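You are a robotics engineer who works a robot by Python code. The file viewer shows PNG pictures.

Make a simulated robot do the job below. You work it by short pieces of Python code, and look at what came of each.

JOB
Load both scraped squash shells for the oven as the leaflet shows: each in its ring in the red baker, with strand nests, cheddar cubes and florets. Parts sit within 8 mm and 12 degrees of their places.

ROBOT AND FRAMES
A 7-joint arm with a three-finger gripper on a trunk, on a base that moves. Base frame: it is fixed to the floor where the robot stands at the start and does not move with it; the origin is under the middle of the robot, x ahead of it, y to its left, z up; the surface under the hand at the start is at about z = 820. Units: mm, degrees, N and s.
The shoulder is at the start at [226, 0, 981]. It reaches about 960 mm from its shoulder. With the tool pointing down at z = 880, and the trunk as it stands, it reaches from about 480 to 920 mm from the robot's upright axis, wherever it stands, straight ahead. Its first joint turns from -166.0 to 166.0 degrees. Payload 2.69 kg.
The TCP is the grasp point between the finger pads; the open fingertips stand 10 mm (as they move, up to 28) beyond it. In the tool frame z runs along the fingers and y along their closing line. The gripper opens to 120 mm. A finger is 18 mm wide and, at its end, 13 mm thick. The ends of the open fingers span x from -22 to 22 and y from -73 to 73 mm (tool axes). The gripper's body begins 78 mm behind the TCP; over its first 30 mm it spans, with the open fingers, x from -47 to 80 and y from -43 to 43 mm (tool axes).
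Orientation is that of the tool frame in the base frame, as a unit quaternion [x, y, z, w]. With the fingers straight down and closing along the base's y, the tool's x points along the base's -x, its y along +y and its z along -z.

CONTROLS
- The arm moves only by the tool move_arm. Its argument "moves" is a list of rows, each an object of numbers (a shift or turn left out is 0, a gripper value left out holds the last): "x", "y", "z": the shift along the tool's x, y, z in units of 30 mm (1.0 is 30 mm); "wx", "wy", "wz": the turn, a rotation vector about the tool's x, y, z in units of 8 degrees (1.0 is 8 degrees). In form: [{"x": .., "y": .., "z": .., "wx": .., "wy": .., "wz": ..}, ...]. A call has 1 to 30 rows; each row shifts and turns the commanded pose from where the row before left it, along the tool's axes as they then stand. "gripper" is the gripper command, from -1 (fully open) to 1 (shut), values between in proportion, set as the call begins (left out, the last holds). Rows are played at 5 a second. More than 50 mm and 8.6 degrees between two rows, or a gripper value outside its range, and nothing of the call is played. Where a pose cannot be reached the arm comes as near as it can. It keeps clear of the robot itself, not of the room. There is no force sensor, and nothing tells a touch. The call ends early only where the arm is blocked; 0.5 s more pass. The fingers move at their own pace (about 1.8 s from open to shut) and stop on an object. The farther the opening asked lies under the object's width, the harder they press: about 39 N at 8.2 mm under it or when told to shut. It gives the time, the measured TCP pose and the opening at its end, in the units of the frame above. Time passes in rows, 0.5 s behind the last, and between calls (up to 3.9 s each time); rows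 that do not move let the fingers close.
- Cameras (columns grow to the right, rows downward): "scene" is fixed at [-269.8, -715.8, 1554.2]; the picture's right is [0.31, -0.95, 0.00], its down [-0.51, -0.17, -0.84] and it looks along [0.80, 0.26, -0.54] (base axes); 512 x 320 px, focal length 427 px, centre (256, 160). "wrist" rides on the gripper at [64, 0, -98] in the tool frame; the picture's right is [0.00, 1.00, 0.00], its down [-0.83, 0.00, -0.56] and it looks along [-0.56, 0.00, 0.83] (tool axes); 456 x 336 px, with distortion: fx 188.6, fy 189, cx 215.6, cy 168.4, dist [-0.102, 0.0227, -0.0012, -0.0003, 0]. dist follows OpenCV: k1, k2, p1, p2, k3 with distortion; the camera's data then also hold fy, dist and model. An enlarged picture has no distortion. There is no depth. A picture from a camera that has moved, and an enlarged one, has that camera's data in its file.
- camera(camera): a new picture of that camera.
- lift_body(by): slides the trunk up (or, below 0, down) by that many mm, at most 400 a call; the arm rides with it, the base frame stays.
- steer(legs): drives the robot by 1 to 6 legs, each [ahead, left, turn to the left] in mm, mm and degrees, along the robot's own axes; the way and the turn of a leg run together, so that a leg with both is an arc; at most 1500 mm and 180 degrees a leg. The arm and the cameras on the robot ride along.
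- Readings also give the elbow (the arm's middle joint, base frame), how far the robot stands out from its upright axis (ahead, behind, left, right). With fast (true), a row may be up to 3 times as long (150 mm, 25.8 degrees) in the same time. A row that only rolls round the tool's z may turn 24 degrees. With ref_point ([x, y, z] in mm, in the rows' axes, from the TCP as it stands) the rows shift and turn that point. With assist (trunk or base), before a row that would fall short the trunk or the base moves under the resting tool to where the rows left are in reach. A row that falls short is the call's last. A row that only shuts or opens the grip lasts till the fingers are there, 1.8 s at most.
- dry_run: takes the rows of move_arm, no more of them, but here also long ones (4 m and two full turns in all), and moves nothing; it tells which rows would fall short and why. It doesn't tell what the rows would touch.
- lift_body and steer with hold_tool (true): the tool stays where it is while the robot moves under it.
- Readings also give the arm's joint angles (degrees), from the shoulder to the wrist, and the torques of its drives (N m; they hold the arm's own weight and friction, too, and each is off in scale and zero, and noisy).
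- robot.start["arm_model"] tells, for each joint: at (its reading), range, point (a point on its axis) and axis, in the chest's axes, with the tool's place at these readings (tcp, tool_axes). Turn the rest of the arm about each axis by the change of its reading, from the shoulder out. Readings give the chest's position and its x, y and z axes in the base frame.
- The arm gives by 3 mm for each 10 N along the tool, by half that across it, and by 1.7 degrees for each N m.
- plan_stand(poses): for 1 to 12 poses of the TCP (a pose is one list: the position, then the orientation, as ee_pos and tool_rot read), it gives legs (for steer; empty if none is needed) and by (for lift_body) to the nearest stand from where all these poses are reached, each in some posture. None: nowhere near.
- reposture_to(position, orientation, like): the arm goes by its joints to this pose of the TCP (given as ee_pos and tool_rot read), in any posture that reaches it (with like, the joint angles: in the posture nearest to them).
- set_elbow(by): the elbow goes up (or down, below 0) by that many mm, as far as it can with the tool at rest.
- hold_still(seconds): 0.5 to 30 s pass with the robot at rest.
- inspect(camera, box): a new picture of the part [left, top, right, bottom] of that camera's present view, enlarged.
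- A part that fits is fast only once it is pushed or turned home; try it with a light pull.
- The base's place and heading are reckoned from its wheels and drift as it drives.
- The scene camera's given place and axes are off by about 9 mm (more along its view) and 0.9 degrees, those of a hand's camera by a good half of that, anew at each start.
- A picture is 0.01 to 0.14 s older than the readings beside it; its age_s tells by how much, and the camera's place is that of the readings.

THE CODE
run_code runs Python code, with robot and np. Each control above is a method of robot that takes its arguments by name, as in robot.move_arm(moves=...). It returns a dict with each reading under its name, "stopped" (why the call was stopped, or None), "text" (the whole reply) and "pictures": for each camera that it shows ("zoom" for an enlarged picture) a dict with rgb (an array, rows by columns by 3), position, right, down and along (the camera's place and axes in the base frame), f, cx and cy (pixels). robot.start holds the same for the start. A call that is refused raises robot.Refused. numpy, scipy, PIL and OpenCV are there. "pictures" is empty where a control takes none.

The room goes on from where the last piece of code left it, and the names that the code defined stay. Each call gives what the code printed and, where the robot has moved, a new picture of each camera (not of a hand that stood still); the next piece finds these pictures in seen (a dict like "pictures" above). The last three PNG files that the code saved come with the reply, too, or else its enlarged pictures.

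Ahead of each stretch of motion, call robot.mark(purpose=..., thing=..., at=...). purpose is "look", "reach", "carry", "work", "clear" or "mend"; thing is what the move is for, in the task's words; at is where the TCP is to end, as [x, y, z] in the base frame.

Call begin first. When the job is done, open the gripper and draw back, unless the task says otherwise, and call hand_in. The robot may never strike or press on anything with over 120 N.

Request:
begin()

```text
The code runs in /workdir/runs/start0.
t: 0.0
ee_pos: [387.6, -398.7, 1038.4]
tool_rot: [0.0, 1.0, 0.0, 0.001]
grip_width: 119.9
joint angles: [7.9, 122.0, 70.3, 99.3, 54.4, 101.3, 63.5]
joint torques: [1.12, 13.54, -8.64, -4.96, -0.16, 0.08, 0.09]
elbow: [519.6, -76.0, 1183.0]
trunk travel left (down, up): [-558.0, 56.0]
robot x, y, heading: [-1.5, 2.4, 0.2]
stands out: [594.0, 306.0, 306.0, 481.0]
chest position: [125.8, 0.1, 980.4]
chest axes: [[1.0, 0.0, 0.0], [0.0, 1.0, 0.0], [0.0, 0.0, 1.0]]
at 0 s; pictures: scene, wrist
```

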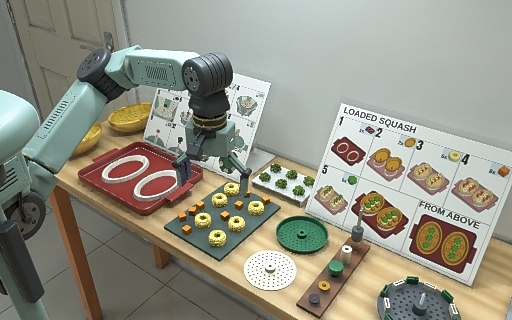

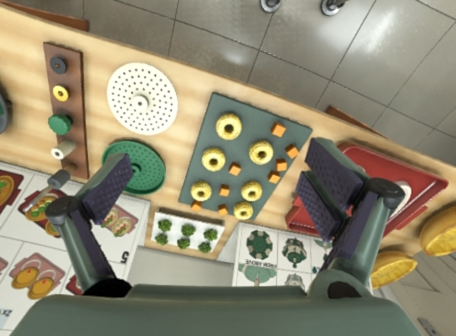

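```python
import os, PIL.Image as I
print(robot.start.keys())
print(robot.start["arm_model"])
def save(p,name):
    I.fromarray(np.asarray(p['rgb']).astype('uint8')).save(name)
r=robot.inspect(camera='scene',box=[300,95,512,290])
p=r['pictures']; print(p.keys(), r['text'])
z=p['zoom']; print({k:(v.shape if k=='rgb' else v) for k,v in z.items()})
save(z,'leaf.png')
```

```text
dict_keys(['stopped', 'text', 't', 'ee_pos', 'tool_rot', 'grip_width', 'joint angles', 'joint torques', 'elbow', 'trunk travel left (down, up)', 'robot x, y, heading', 'stands out', 'chest position', 'chest axes', 'pictures', 'arm_model'])
{'at': [7.88, 122.05, 70.3, 99.27, 54.45, 101.32, 63.52], 'range': [[-164.0, 164.0], [-66.0, 124.0], [-147.0, 147.0], [2.0, 147.0], [-164.0, 164.0], [-115.0, 115.0], [-172.0, 172.0]], 'point': [[100.0, 0.0, 100.0], [100.0, 0.0, 0.0], [190.7, -12.6, 57.3], [391.4, -73.9, 201.1], [368.5, -184.2, 243.9], [261.4, -399.0, 292.0], [261.4, -399.0, 222.0]], 'axis': [[0.0, 0.0, -1.0], [-0.1371, -0.9906, 0.0], [0.8396, -0.1162, 0.5306], [0.4486, -0.4025, -0.798], [-0.4375, -0.8775, 0.1966], [0.8949, -0.4463, -0.0004], [-0.0005, 0.0, -1.0]], 'slides': [False, False, False, False, False, False, False], 'tcp': [261.3, -399.0, 56.6], 'tool_axes': [[-1.0, 0.0005, 0.0005], [0.0005, 1.0, 0.0], [-0.0005, 0.0, -1.0]]}
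dict_keys(['zoom']) 1.64 times; it has an f, cx and cy of its own
{'position': array([-269.8, -715.8, 1554.2]), 'right': array([ 0.3117, -0.9502,  0.    ]), 'down': array([-0.5121, -0.168 , -0.8423]), 'along': array([ 0.8004,  0.2625, -0.5389]), 'f': 701.3, 'cx': 91.9, 'cy': 106.7, 'age_s': 0.069, 'rgb': (320, 512, 3)}
at 0 s; pictures: leaf.png
```

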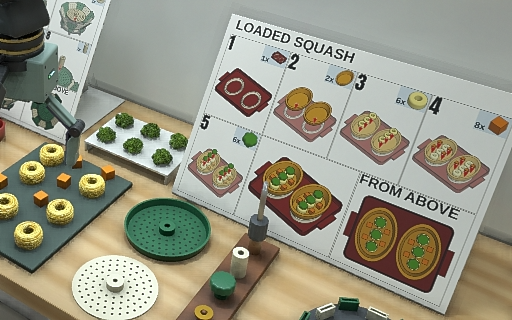

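```python
def zoom(cam,box,name,scale=2):
    r=robot.inspect(camera=cam,box=box)
    z=r['pictures']['zoom']
    im=I.fromarray(np.asarray(z['rgb']).astype('uint8'))
    im=im.resize((int(im.width*scale),int(im.height*scale)),I.LANCZOS)
    im.save(name)
    print(name,r['text'],z['f'],z['cx'],z['cy'])
    return z
z1=zoom('scene',[405,200,495,275],'a.png')
z2=zoom('scene',[345,180,430,245],'b.png')
z3=zoom('scene',[400,140,505,215],'c.png')
```

```text
a.png 4.27 times; it has an f, cx and cy of its own 1823.4 -571.7 -170.7
b.png 4.92 times; it has an f, cx and cy of its own 2103.9 -391.4 -98.5
c.png 4.27 times; it has an f, cx and cy of its own 1823.4 -580.3 85.3
at 0 s; pictures: a.png, b.png, c.png
```

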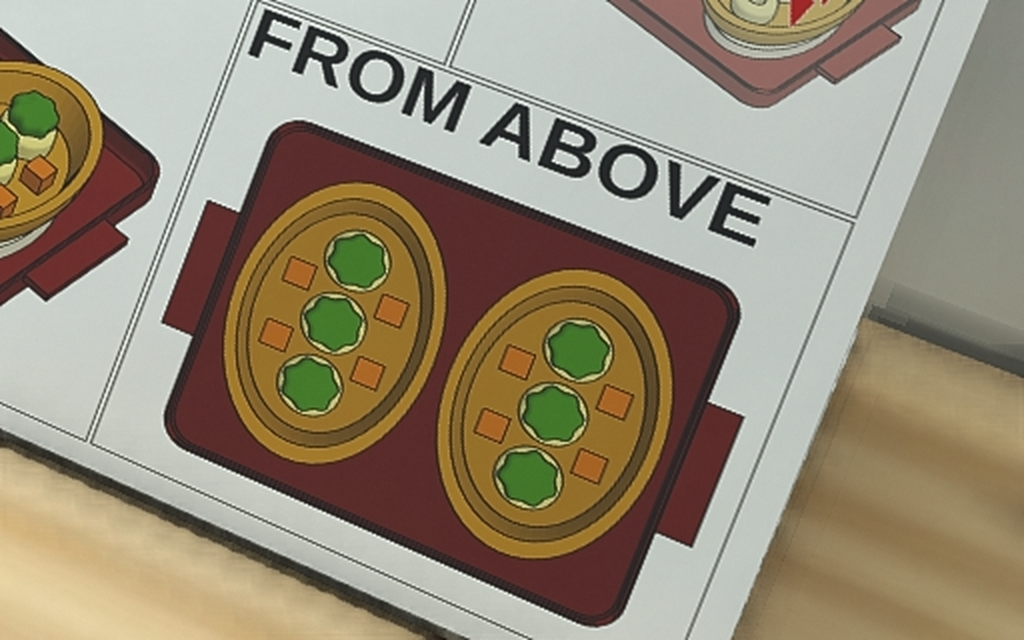

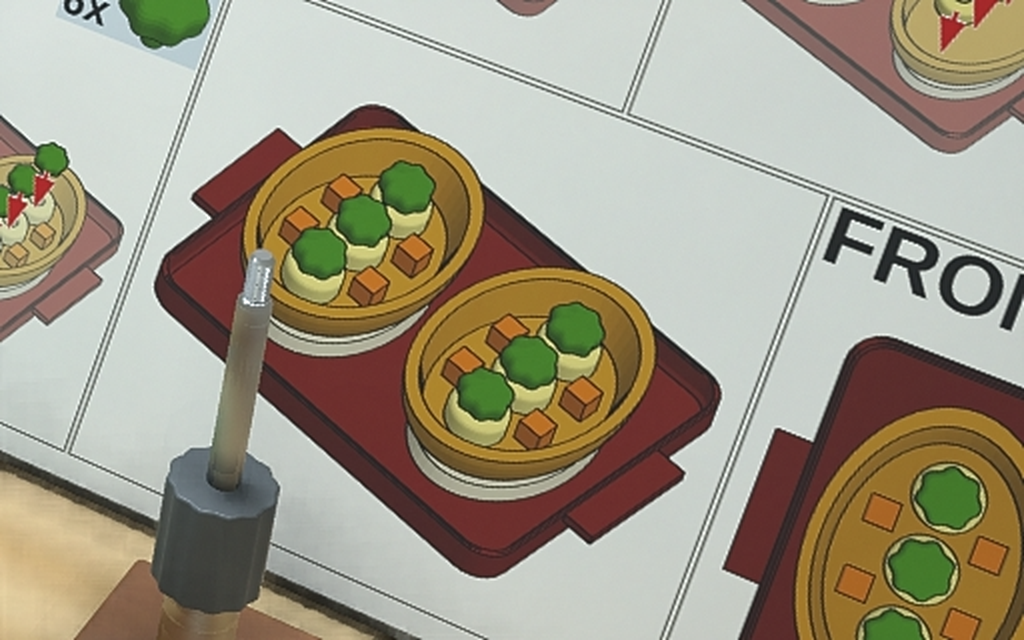

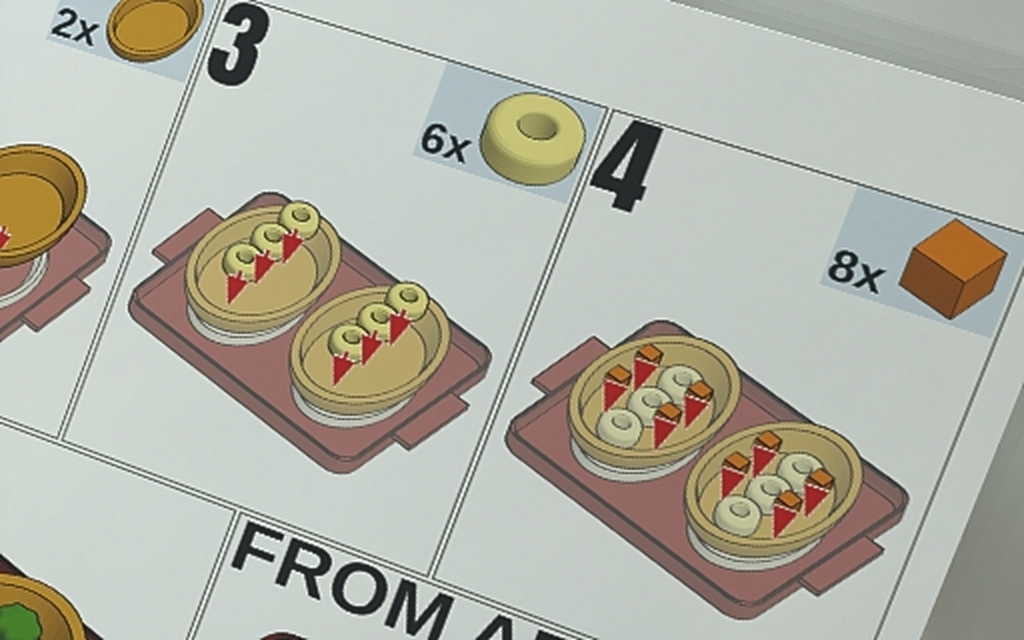

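```python
z1=zoom('scene',[325,110,425,185],'a.png')
z2=zoom('scene',[300,160,380,225],'b.png')
z3=zoom('scene',[60,90,210,220],'c.png')
```

```text
a.png 4.27 times; it has an f, cx and cy of its own 1823.4 -251.7 213.3
b.png 4.92 times; it has an f, cx and cy of its own 2103.9 -157.5 0.0
c.png 2.46 times; it has an f, cx and cy of its own 1052.0 553.8 172.3
at 0 s; pictures: a.png, b.png, c.png
```

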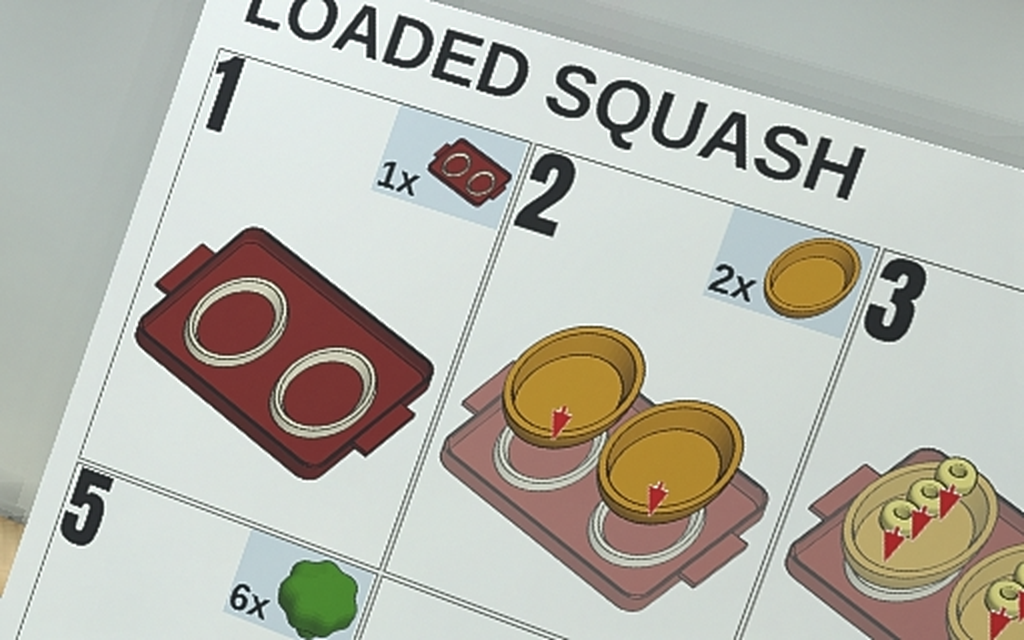

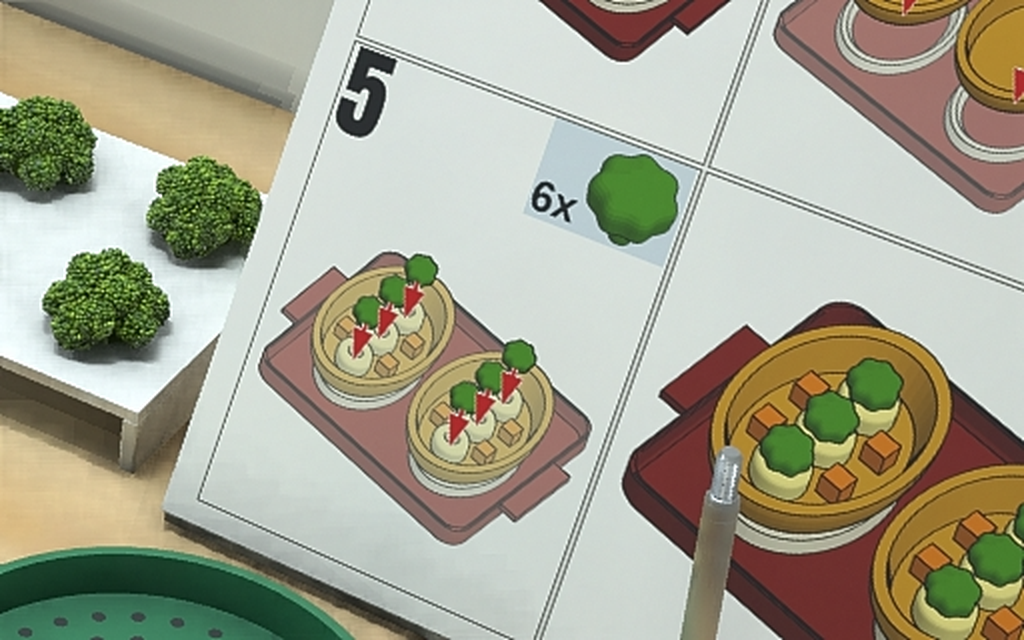

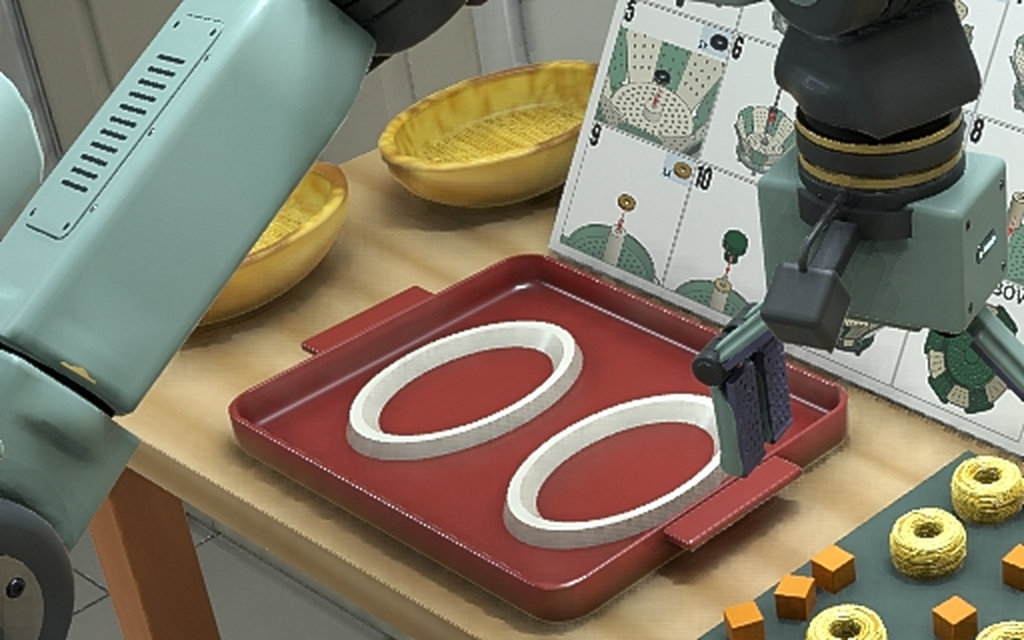

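```python
z1=zoom('scene',[160,165,290,265],'a.png')
z2=zoom('scene',[245,155,325,210],'b.png')
z3=zoom('wrist',[135,80,325,270],'c.png')
```

```text
a.png 3.20 times; it has an f, cx and cy of its own 1367.6 355.2 -16.0
b.png 5.82 times; it has an f, cx and cy of its own 2486.5 87.3 29.1
c.png 1.66 times; it has an f, cx and cy of its own 312.5 201.2 154.2
at 0 s; pictures: a.png, b.png, c.png
```

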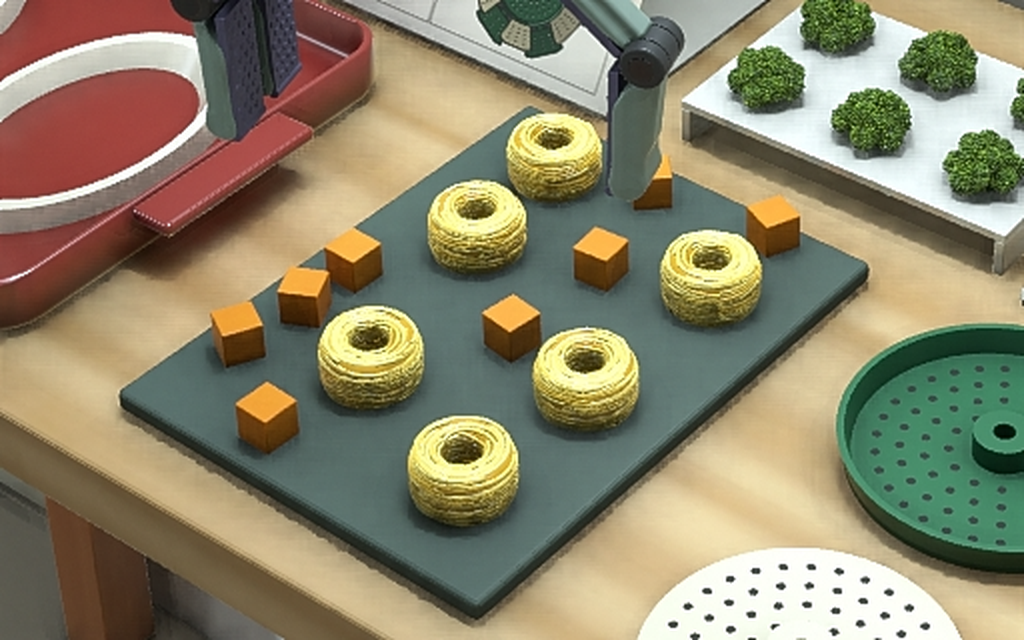

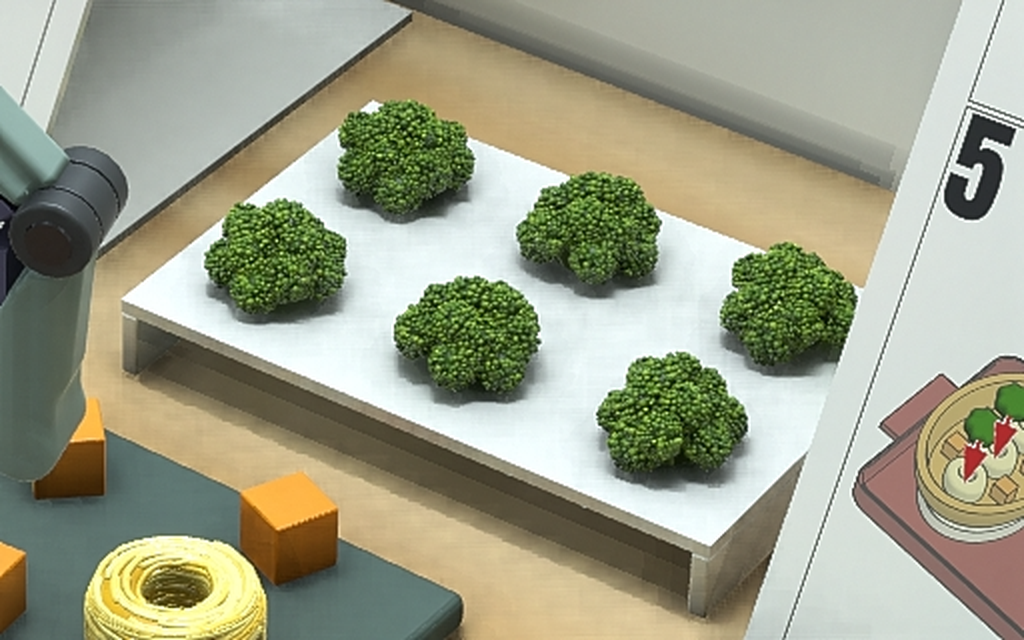

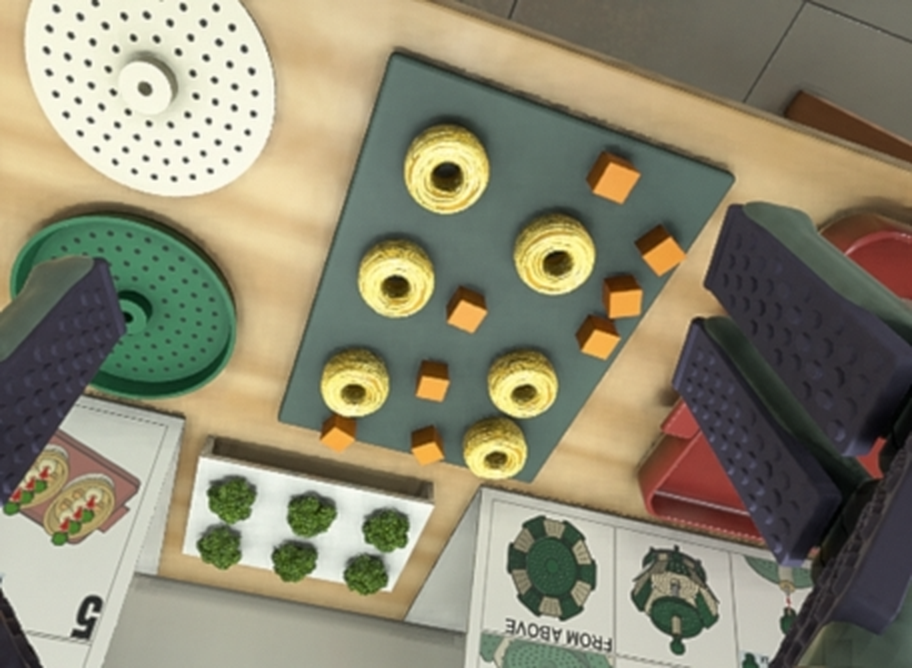

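```python
import cv2
from scipy.spatial.transform import Rotation as Rot
S0=robot.start['pictures']
for k,p in S0.items(): print(k,{a:(b.shape if a=='rgb' else b) for a,b in p.items()})
def Rc(p): return np.array([p['right'],p['down'],p['along']],float)
def proj(p,P):
    P=np.asarray(P,float); q=(P-np.asarray(p['position']))@Rc(p).T
    x=q[...,0]/q[...,2]; y=q[...,1]/q[...,2]
    d=p.get('dist',None)
    if d is not None:
        k1,k2,p1,p2,k3=d; r2=x*x+y*y; g=1+k1*r2+k2*r2**2+k3*r2**3
        x,y=x*g+2*p1*x*y+p2*(r2+2*x*x), y*g+p1*(r2+2*y*y)+2*p2*x*y
    return np.stack([p['f']*x+p['cx'],p.get('fy',p['f'])*y+p['cy']],-1)
def ray(p,uv):
    uv=np.asarray(uv,float).reshape(-1,2)
    d=p.get('dist',None)
    if d is not None:
        K=np.array([[p['f'],0,p['cx']],[0,p.get('fy',p['f']),p['cy']],[0,0,1]])
        n=cv2.undistortPointsIter(uv[:,None,:],K,np.array(d,float),None,None,(3,50,1e-9))[:,0]
    else: n=np.stack([(uv[:,0]-p['cx'])/p['f'],(uv[:,1]-p['cy'])/p['f']],-1)
    v=np.c_[n,np.ones(len(n))]@Rc(p)
    return v/np.linalg.norm(v,axis=1,keepdims=True)
def onz(p,uv,z):
    v=ray(p,uv); o=np.asarray(p['position'],float)
    return o+v*((z-o[2])/v[:,2])[:,None]
def ortho(p,z,xr,yr,s=2,grid=50):
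    # picture: up=+x, left=+y
    xs=np.arange(xr[1],xr[0],-1/s); ys=np.arange(yr[1],yr[0],-1/s)
    Y,X=np.meshgrid(ys,xs)
    P=np.stack([X,Y,np.full_like(X,z)],-1)
    uv=proj(p,P).astype('float32')
    q=(P-np.asarray(p['position']))@Rc(p).T
    bad=(q[...,2]<=0)|(np.hypot(q[...,0],q[...,1])>2.2*q[...,2])
    uv[bad]=-100
    im=cv2.remap(np.ascontiguousarray(p['rgb']).astype('uint8'),uv[...,0]-0.5*OFF,uv[...,1]-0.5*OFF,cv2.INTER_CUBIC)
    if grid:
        ov=im.copy()
        for x in np.arange(np.ceil(xr[0]/grid)*grid,xr[1],grid):
            v=int(round((xr[1]-x)*s)); cv2.line(ov,(0,v),(im.shape[1],v),(0,255,255),1); 
        for y in np.arange(np.ceil(yr[0]/grid)*grid,yr[1],grid):
            u=int(round((yr[1]-y)*s)); cv2.line(ov,(u,0),(u,im.shape[0]),(0,255,255),1); 
        im=cv2.addWeighted(im,.7,ov,.3,0)
        for x in np.arange(np.ceil(xr[0]/grid)*grid,xr[1],grid):
            v=int(round((xr[1]-x)*s)); cv2.putText(im,str(int(x)),(2,v-2),0,.4,(255,0,255),1)
        for y in np.arange(np.ceil(yr[0]/grid)*grid,yr[1],grid):
            u=int(round((yr[1]-y)*s)); cv2.putText(im,str(int(y)),(u+2,12),0,.4,(255,0,255),1)
    return im
OFF=0
def sv(im,name): I.fromarray(im).save(name)
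sv(ortho(S0['scene'],820,(200,1000),(-900,500),s=1,grid=100),'a.png')
sv(ortho(S0['wrist'],820,(200,1000),(-900,500),s=1,grid=100),'b.png')
```

```text
scene {'position': array([-269.8, -715.8, 1554.2]), 'right': array([ 0.3117, -0.9502,  0.    ]), 'down': array([-0.5121, -0.168 , -0.8423]), 'along': array([ 0.8004,  0.2625, -0.5389]), 'f': 427.4, 'cx': 256.0, 'cy': 160.0, 'age_s': 0.069, 'rgb': (320, 512, 3)}
wrist {'position': array([ 323.6, -400.3, 1134.7]), 'right': array([-0.0042,  1.    ,  0.0013]), 'down': array([0.8315, 0.0028, 0.5554]), 'along': array([ 0.5554,  0.0035, -0.8315]), 'f': 188.6, 'cx': 215.6, 'cy': 168.4, 'fy': 189.0, 'dist': array([-0.102 ,  0.0227, -0.0012, -0.0003,  0.    ]), 'model': 'radial', 'age_s': 0.032, 'rgb': (336, 456, 3)}
at 0 s; pictures: a.png, b.png
```

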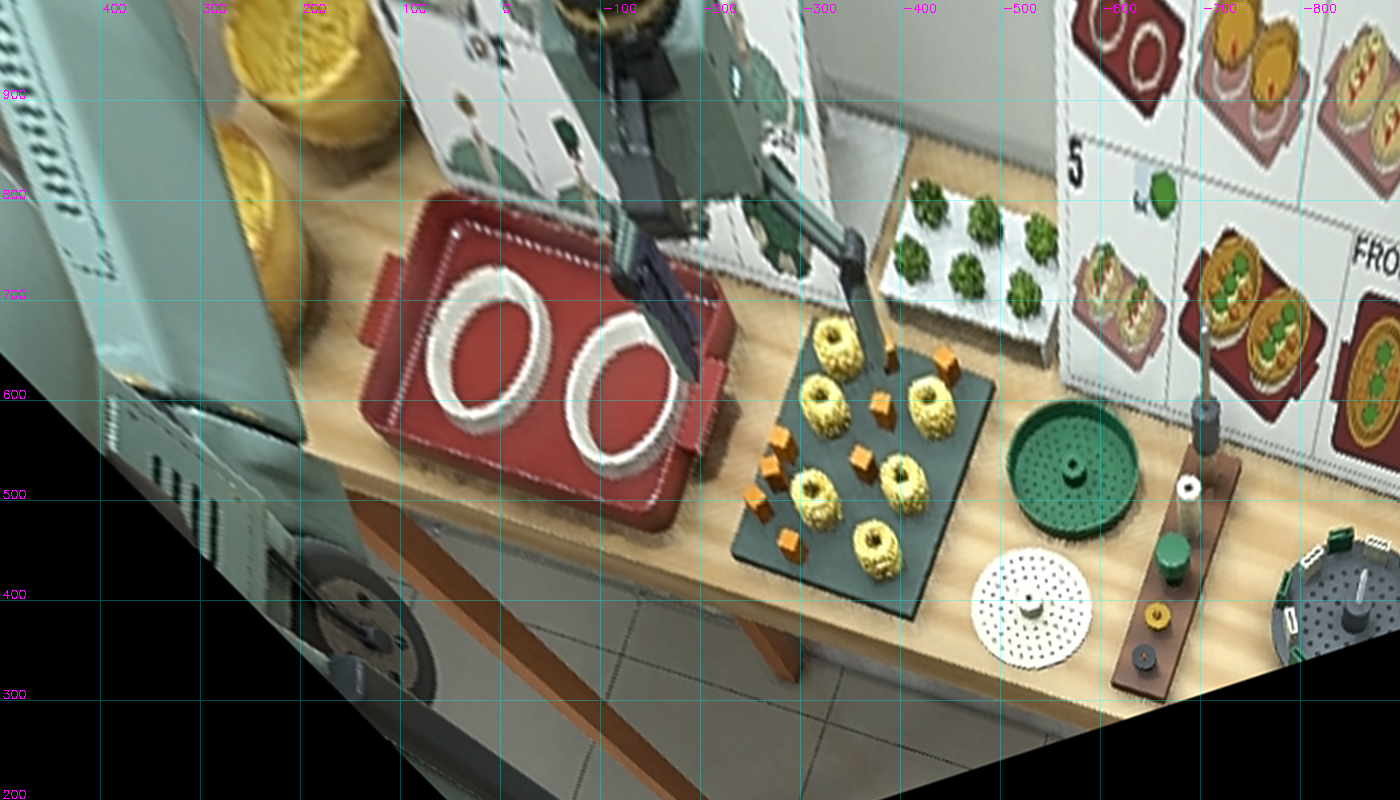

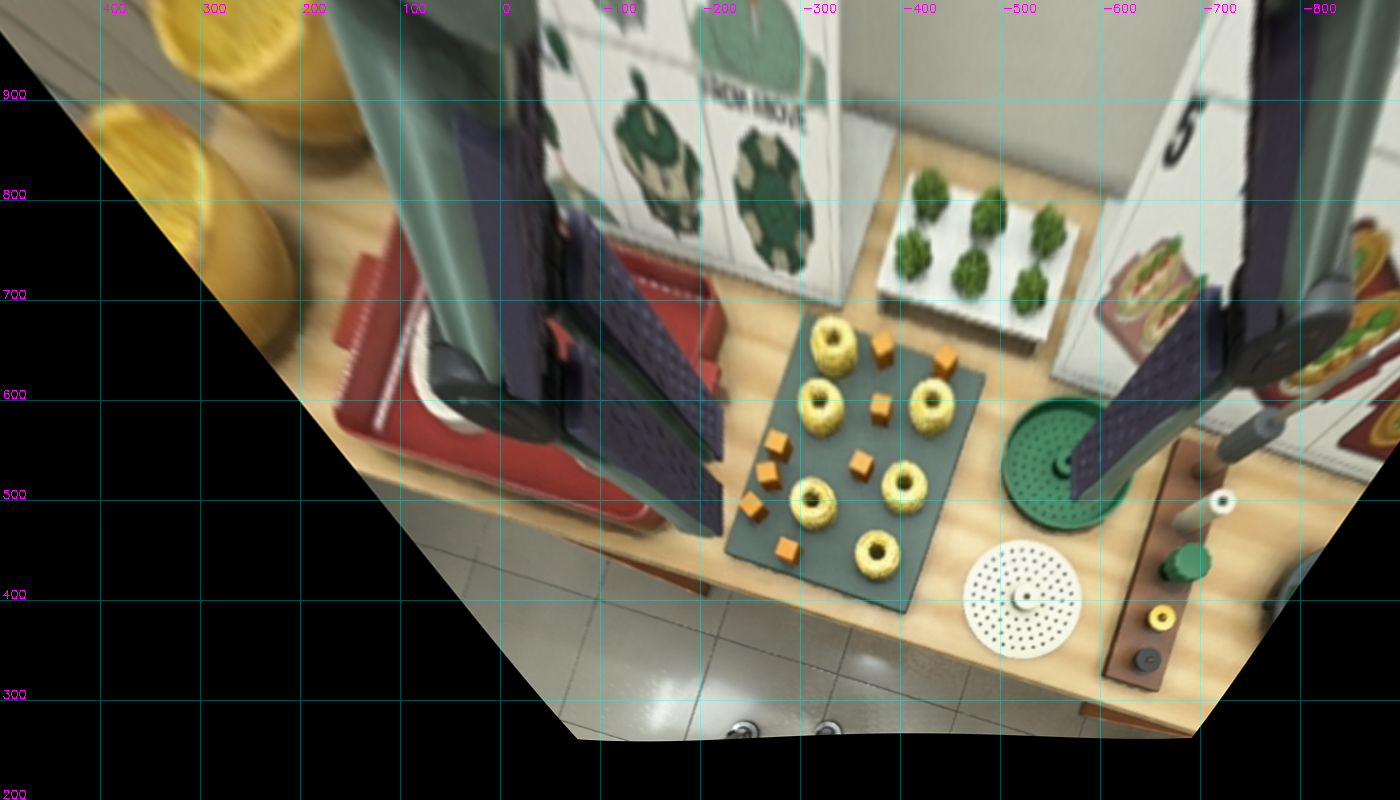

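```python
ZL=zoom('scene',[405,205,490,275],'a.png',2)
ZL2=zoom('scene',[295,95,512,295],'b.png',2)
ZS=zoom('scene',[70,95,165,160],'c.png',2)
```

```text
a.png 4.57 times; it has an f, cx and cy of its own 1953.7 -619.4 -205.7
b.png 1.60 times; it has an f, cx and cy of its own 683.8 102.4 104.0
c.png 4.92 times; it has an f, cx and cy of its own 2103.9 937.8 320.0
at 0 s; pictures: a.png, b.png, c.png
```

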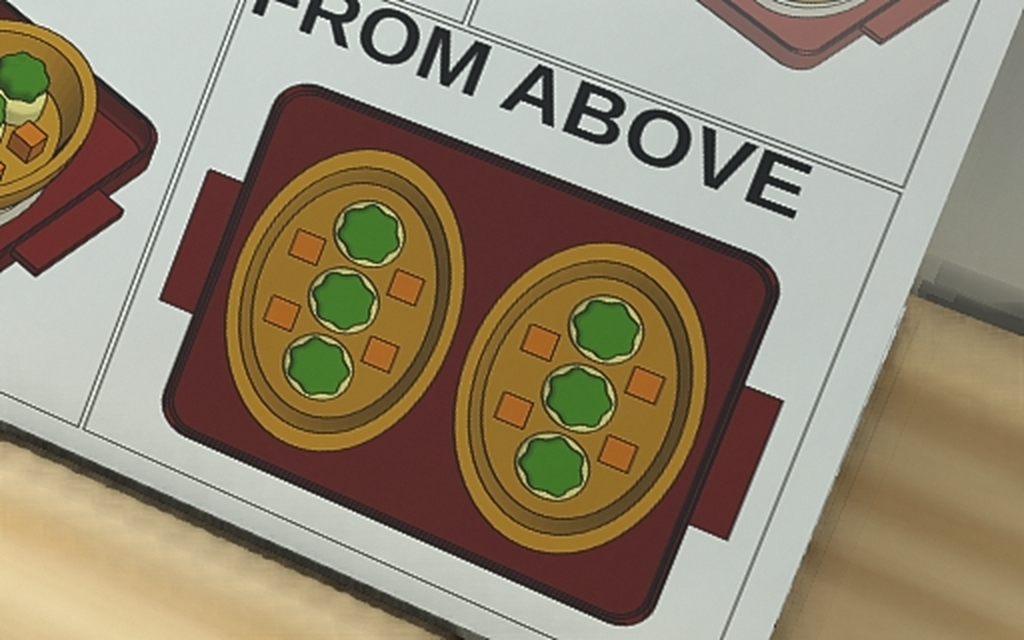

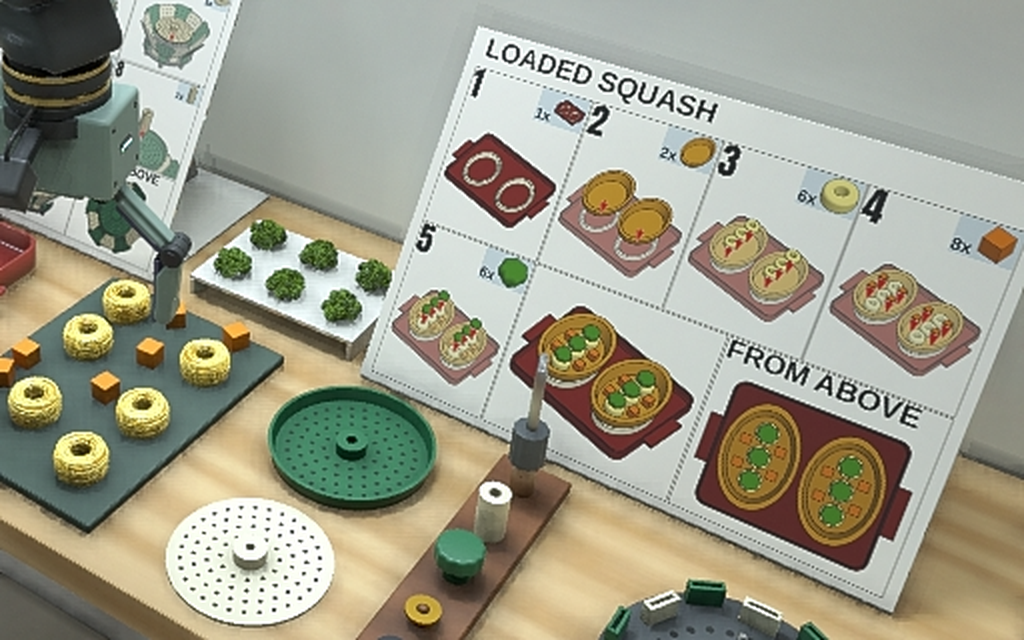

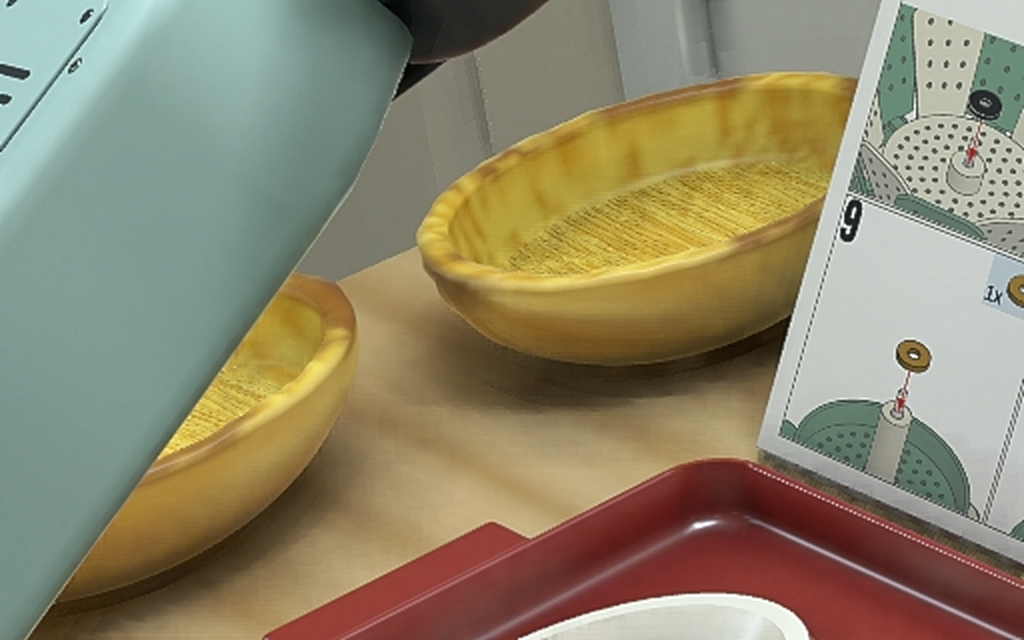

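```python
def R2(z,pts): return ray(z,np.array(pts,float)/2)
tl,bl,br,t2=R2(ZL2,[(479,26),(360,375),(892,612),(1024,189)])
ra,rb=R2(ZL,[(1023,35),(773,639)])
nt=np.cross(tl,t2); nb=np.cross(bl,br); nl=np.cross(tl,bl); nr=np.cross(ra,rb)
h=np.cross(nt,nb); h/=np.linalg.norm(h); v=np.cross(nl,nr); v/=np.linalg.norm(v)
if h[1]>0:h=-h
if v[2]<0:v=-v
print(h,v,np.degrees(np.arccos(h@v)))
print(onz(ZL2,np.array([(360,375),(892,612)])/2,820))
v2=v-h*(h@v); v2/=np.linalg.norm(v2)
o=onz(ZL2,np.array([(892,612)])/2,820)[0]
s=5
us=np.arange(-200,0,1/s); vs=np.arange(170,0,-1/s)
U,V=np.meshgrid(us,vs)
P=o+U[...,None]*h+V[...,None]*v
uv=proj(ZL,P).astype('float32')
LEAF=cv2.remap(np.ascontiguousarray(ZL['rgb']),uv[...,0]-.5,uv[...,1]-.5,cv2.INTER_CUBIC)
sv(LEAF,'a.png')
```

```text
[-0.2795403  -0.95945735 -0.03603895] [ 0.45924371 -0.16392373  0.87305454] 90.14686441002712
[[ 614.82514876 -562.32188521  820.        ]
 [ 481.19963506 -962.41309018  820.        ]]
at 0 s; pictures: a.png
```

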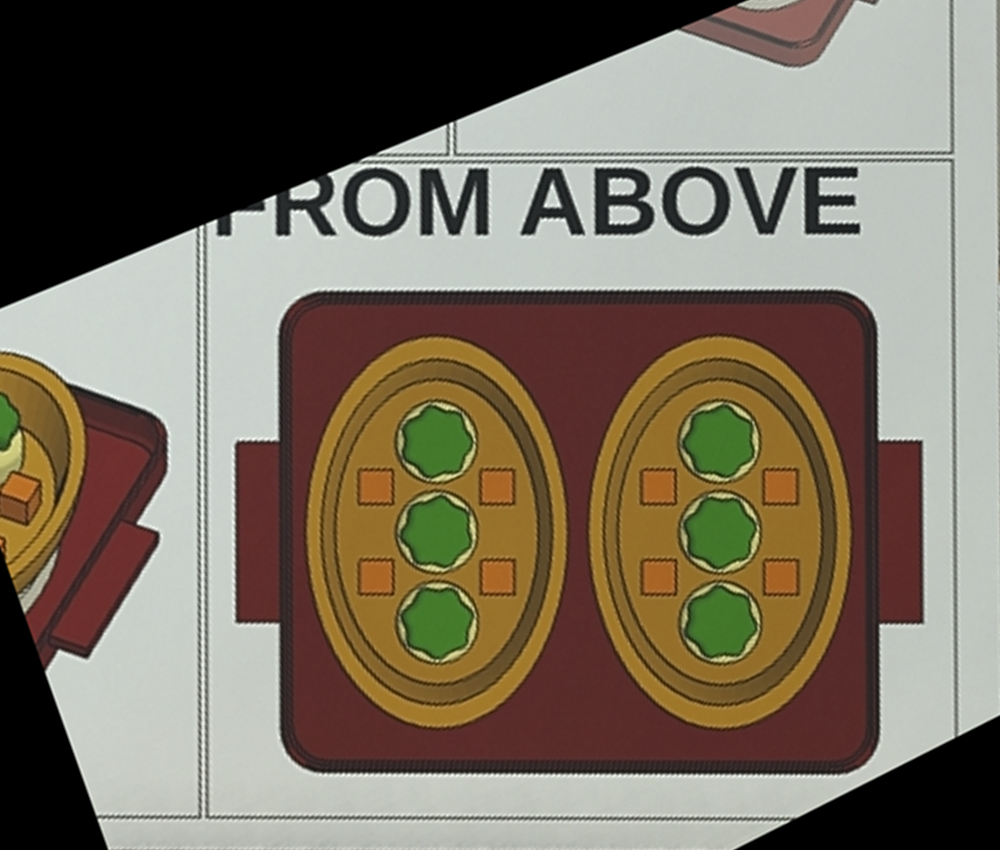

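```python
ZG=zoom('scene',[165,115,265,205],'a.png',2)
ZB1=zoom('scene',[160,195,245,250],'b.png',2)
ZW1=zoom('wrist',[190,100,290,180],'c.png',2)
```

```text
a.png 3.56 times; it has an f, cx and cy of its own 1519.5 401.8 160.0
b.png 5.82 times; it has an f, cx and cy of its own 2486.5 567.3 -203.6
c.png 4.07 times; it has an f, cx and cy of its own 767.7 124.9 285.7
at 0 s; pictures: a.png, b.png, c.png
```

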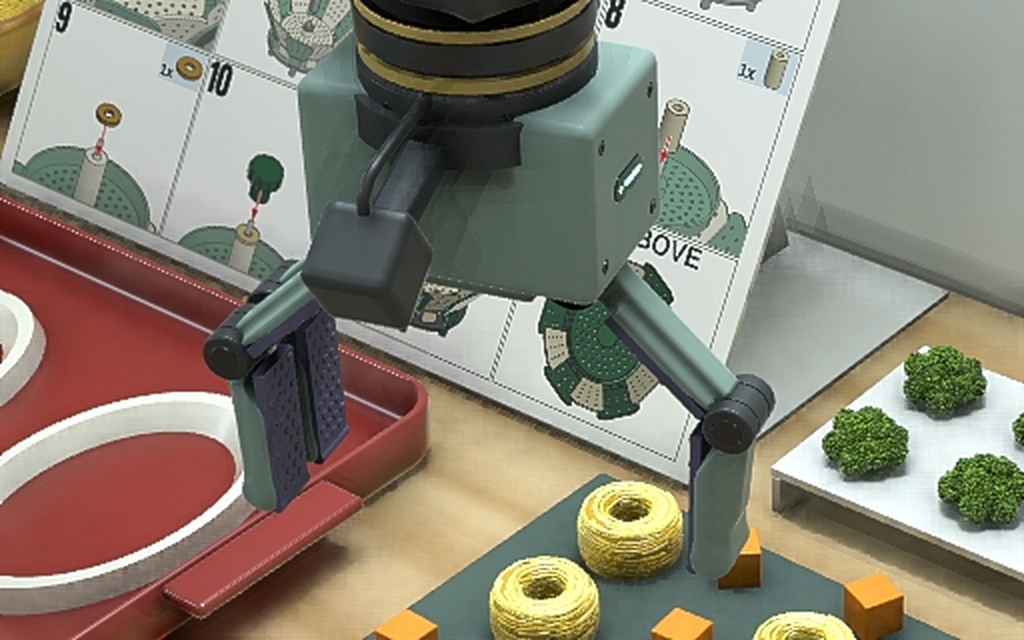

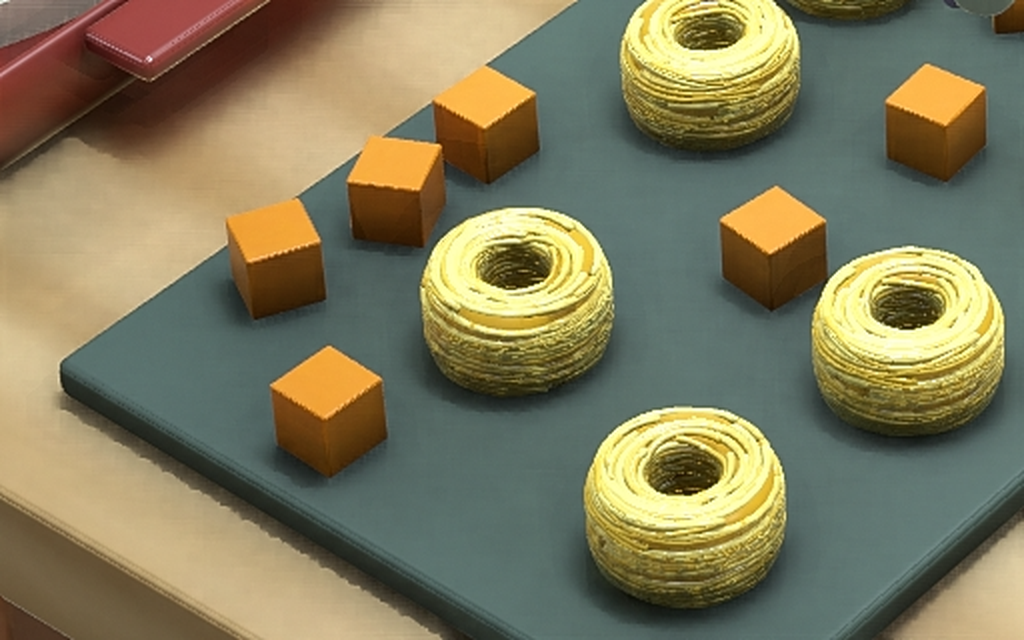

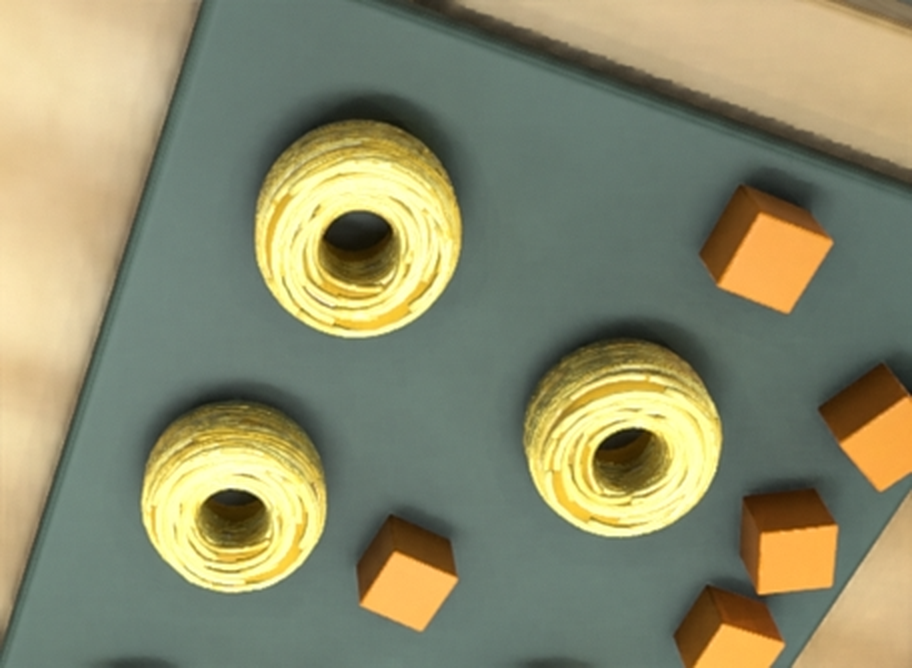

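```python
import time, pickle
OFF=1
def tile(cam,box):
    r=robot.inspect(camera=cam,box=[int(b) for b in box]); return r['pictures']['zoom']
def mosaic(cam,box,k=None):
    # one big pinhole picture from enlarged tiles
    W,H=(512,320) if cam=='scene' else (456,336)
    if k is None: k=5.5 if cam=='scene' else 4
    tw,th=W/k,H/k
    l,t,r,b=box
    nx=int(np.ceil((r-l)/(tw*.85))); ny=int(np.ceil((b-t)/(th*.85)))
    T=[]
    for i in range(nx):
        for j in range(ny):
            cx=l+(i+.5)*(r-l)/nx; cy=t+(j+.5)*(b-t)/ny
            x0=np.clip(cx-tw/2,0,W-tw); y0=np.clip(cy-th/2,0,H-th)
            T.append(tile(cam,[round(x0),round(y0),round(x0+tw),round(y0+th)]))
    f=427.4*k if cam=='scene' else 188.6*k
    ext=np.array([[(0-z['cx'])/z['f'],(0-z['cy'])/z['f'],(W-z['cx'])/z['f'],(H-z['cy'])/z['f']] for z in T])
    x0,y0=ext[:,0].min(),ext[:,1].min(); x1,y1=ext[:,2].max(),ext[:,3].max()
    w,h=int((x1-x0)*f),int((y1-y0)*f)
    cx,cy=-x0*f,-y0*f
    acc=np.zeros((h,w,3),'float32'); ws=np.zeros((h,w),'float32')
    wt=np.outer(np.minimum(np.arange(H)+1,H-np.arange(H)),np.minimum(np.arange(W)+1,W-np.arange(W))).astype('float32')**2
    for z in T:
        a=f/z['f']
        M=np.array([[a,0,(0.5-z['cx'])*a+cx-.5],[0,a,(0.5-z['cy'])*a+cy-.5]])
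        ww=cv2.warpAffine(wt,M,(w,h),flags=cv2.INTER_LINEAR)
        acc+=cv2.warpAffine(np.asarray(z['rgb']).astype('float32'),M,(w,h),flags=cv2.INTER_CUBIC,borderMode=cv2.BORDER_REPLICATE)*ww[...,None]; ws+=ww
    im=np.clip(acc/np.maximum(ws,1e-6)[...,None],0,255).astype('uint8')
    z=T[0]
    return dict(rgb=im,position=np.array(z['position']),right=z['right'],down=z['down'],along=z['along'],f=f,cx=cx,cy=cy,cam=cam,n=len(T))
t0=time.time()
MS0=mosaic('scene',[65,95,335,300]); print(MS0['n'],MS0['rgb'].shape,time.time()-t0)
MW0=mosaic('wrist',[40,40,456,300]); print(MW0['n'],MW0['rgb'].shape,time.time()-t0)
sv(MS0['rgb'],'a.png'); sv(MW0['rgb'],'b.png')
```

```text
20 (1226, 1635, 3) 12.15029501914978
20 (1273, 1952, 3) 26.848182916641235
at 0 s; pictures: a.png, b.png
```

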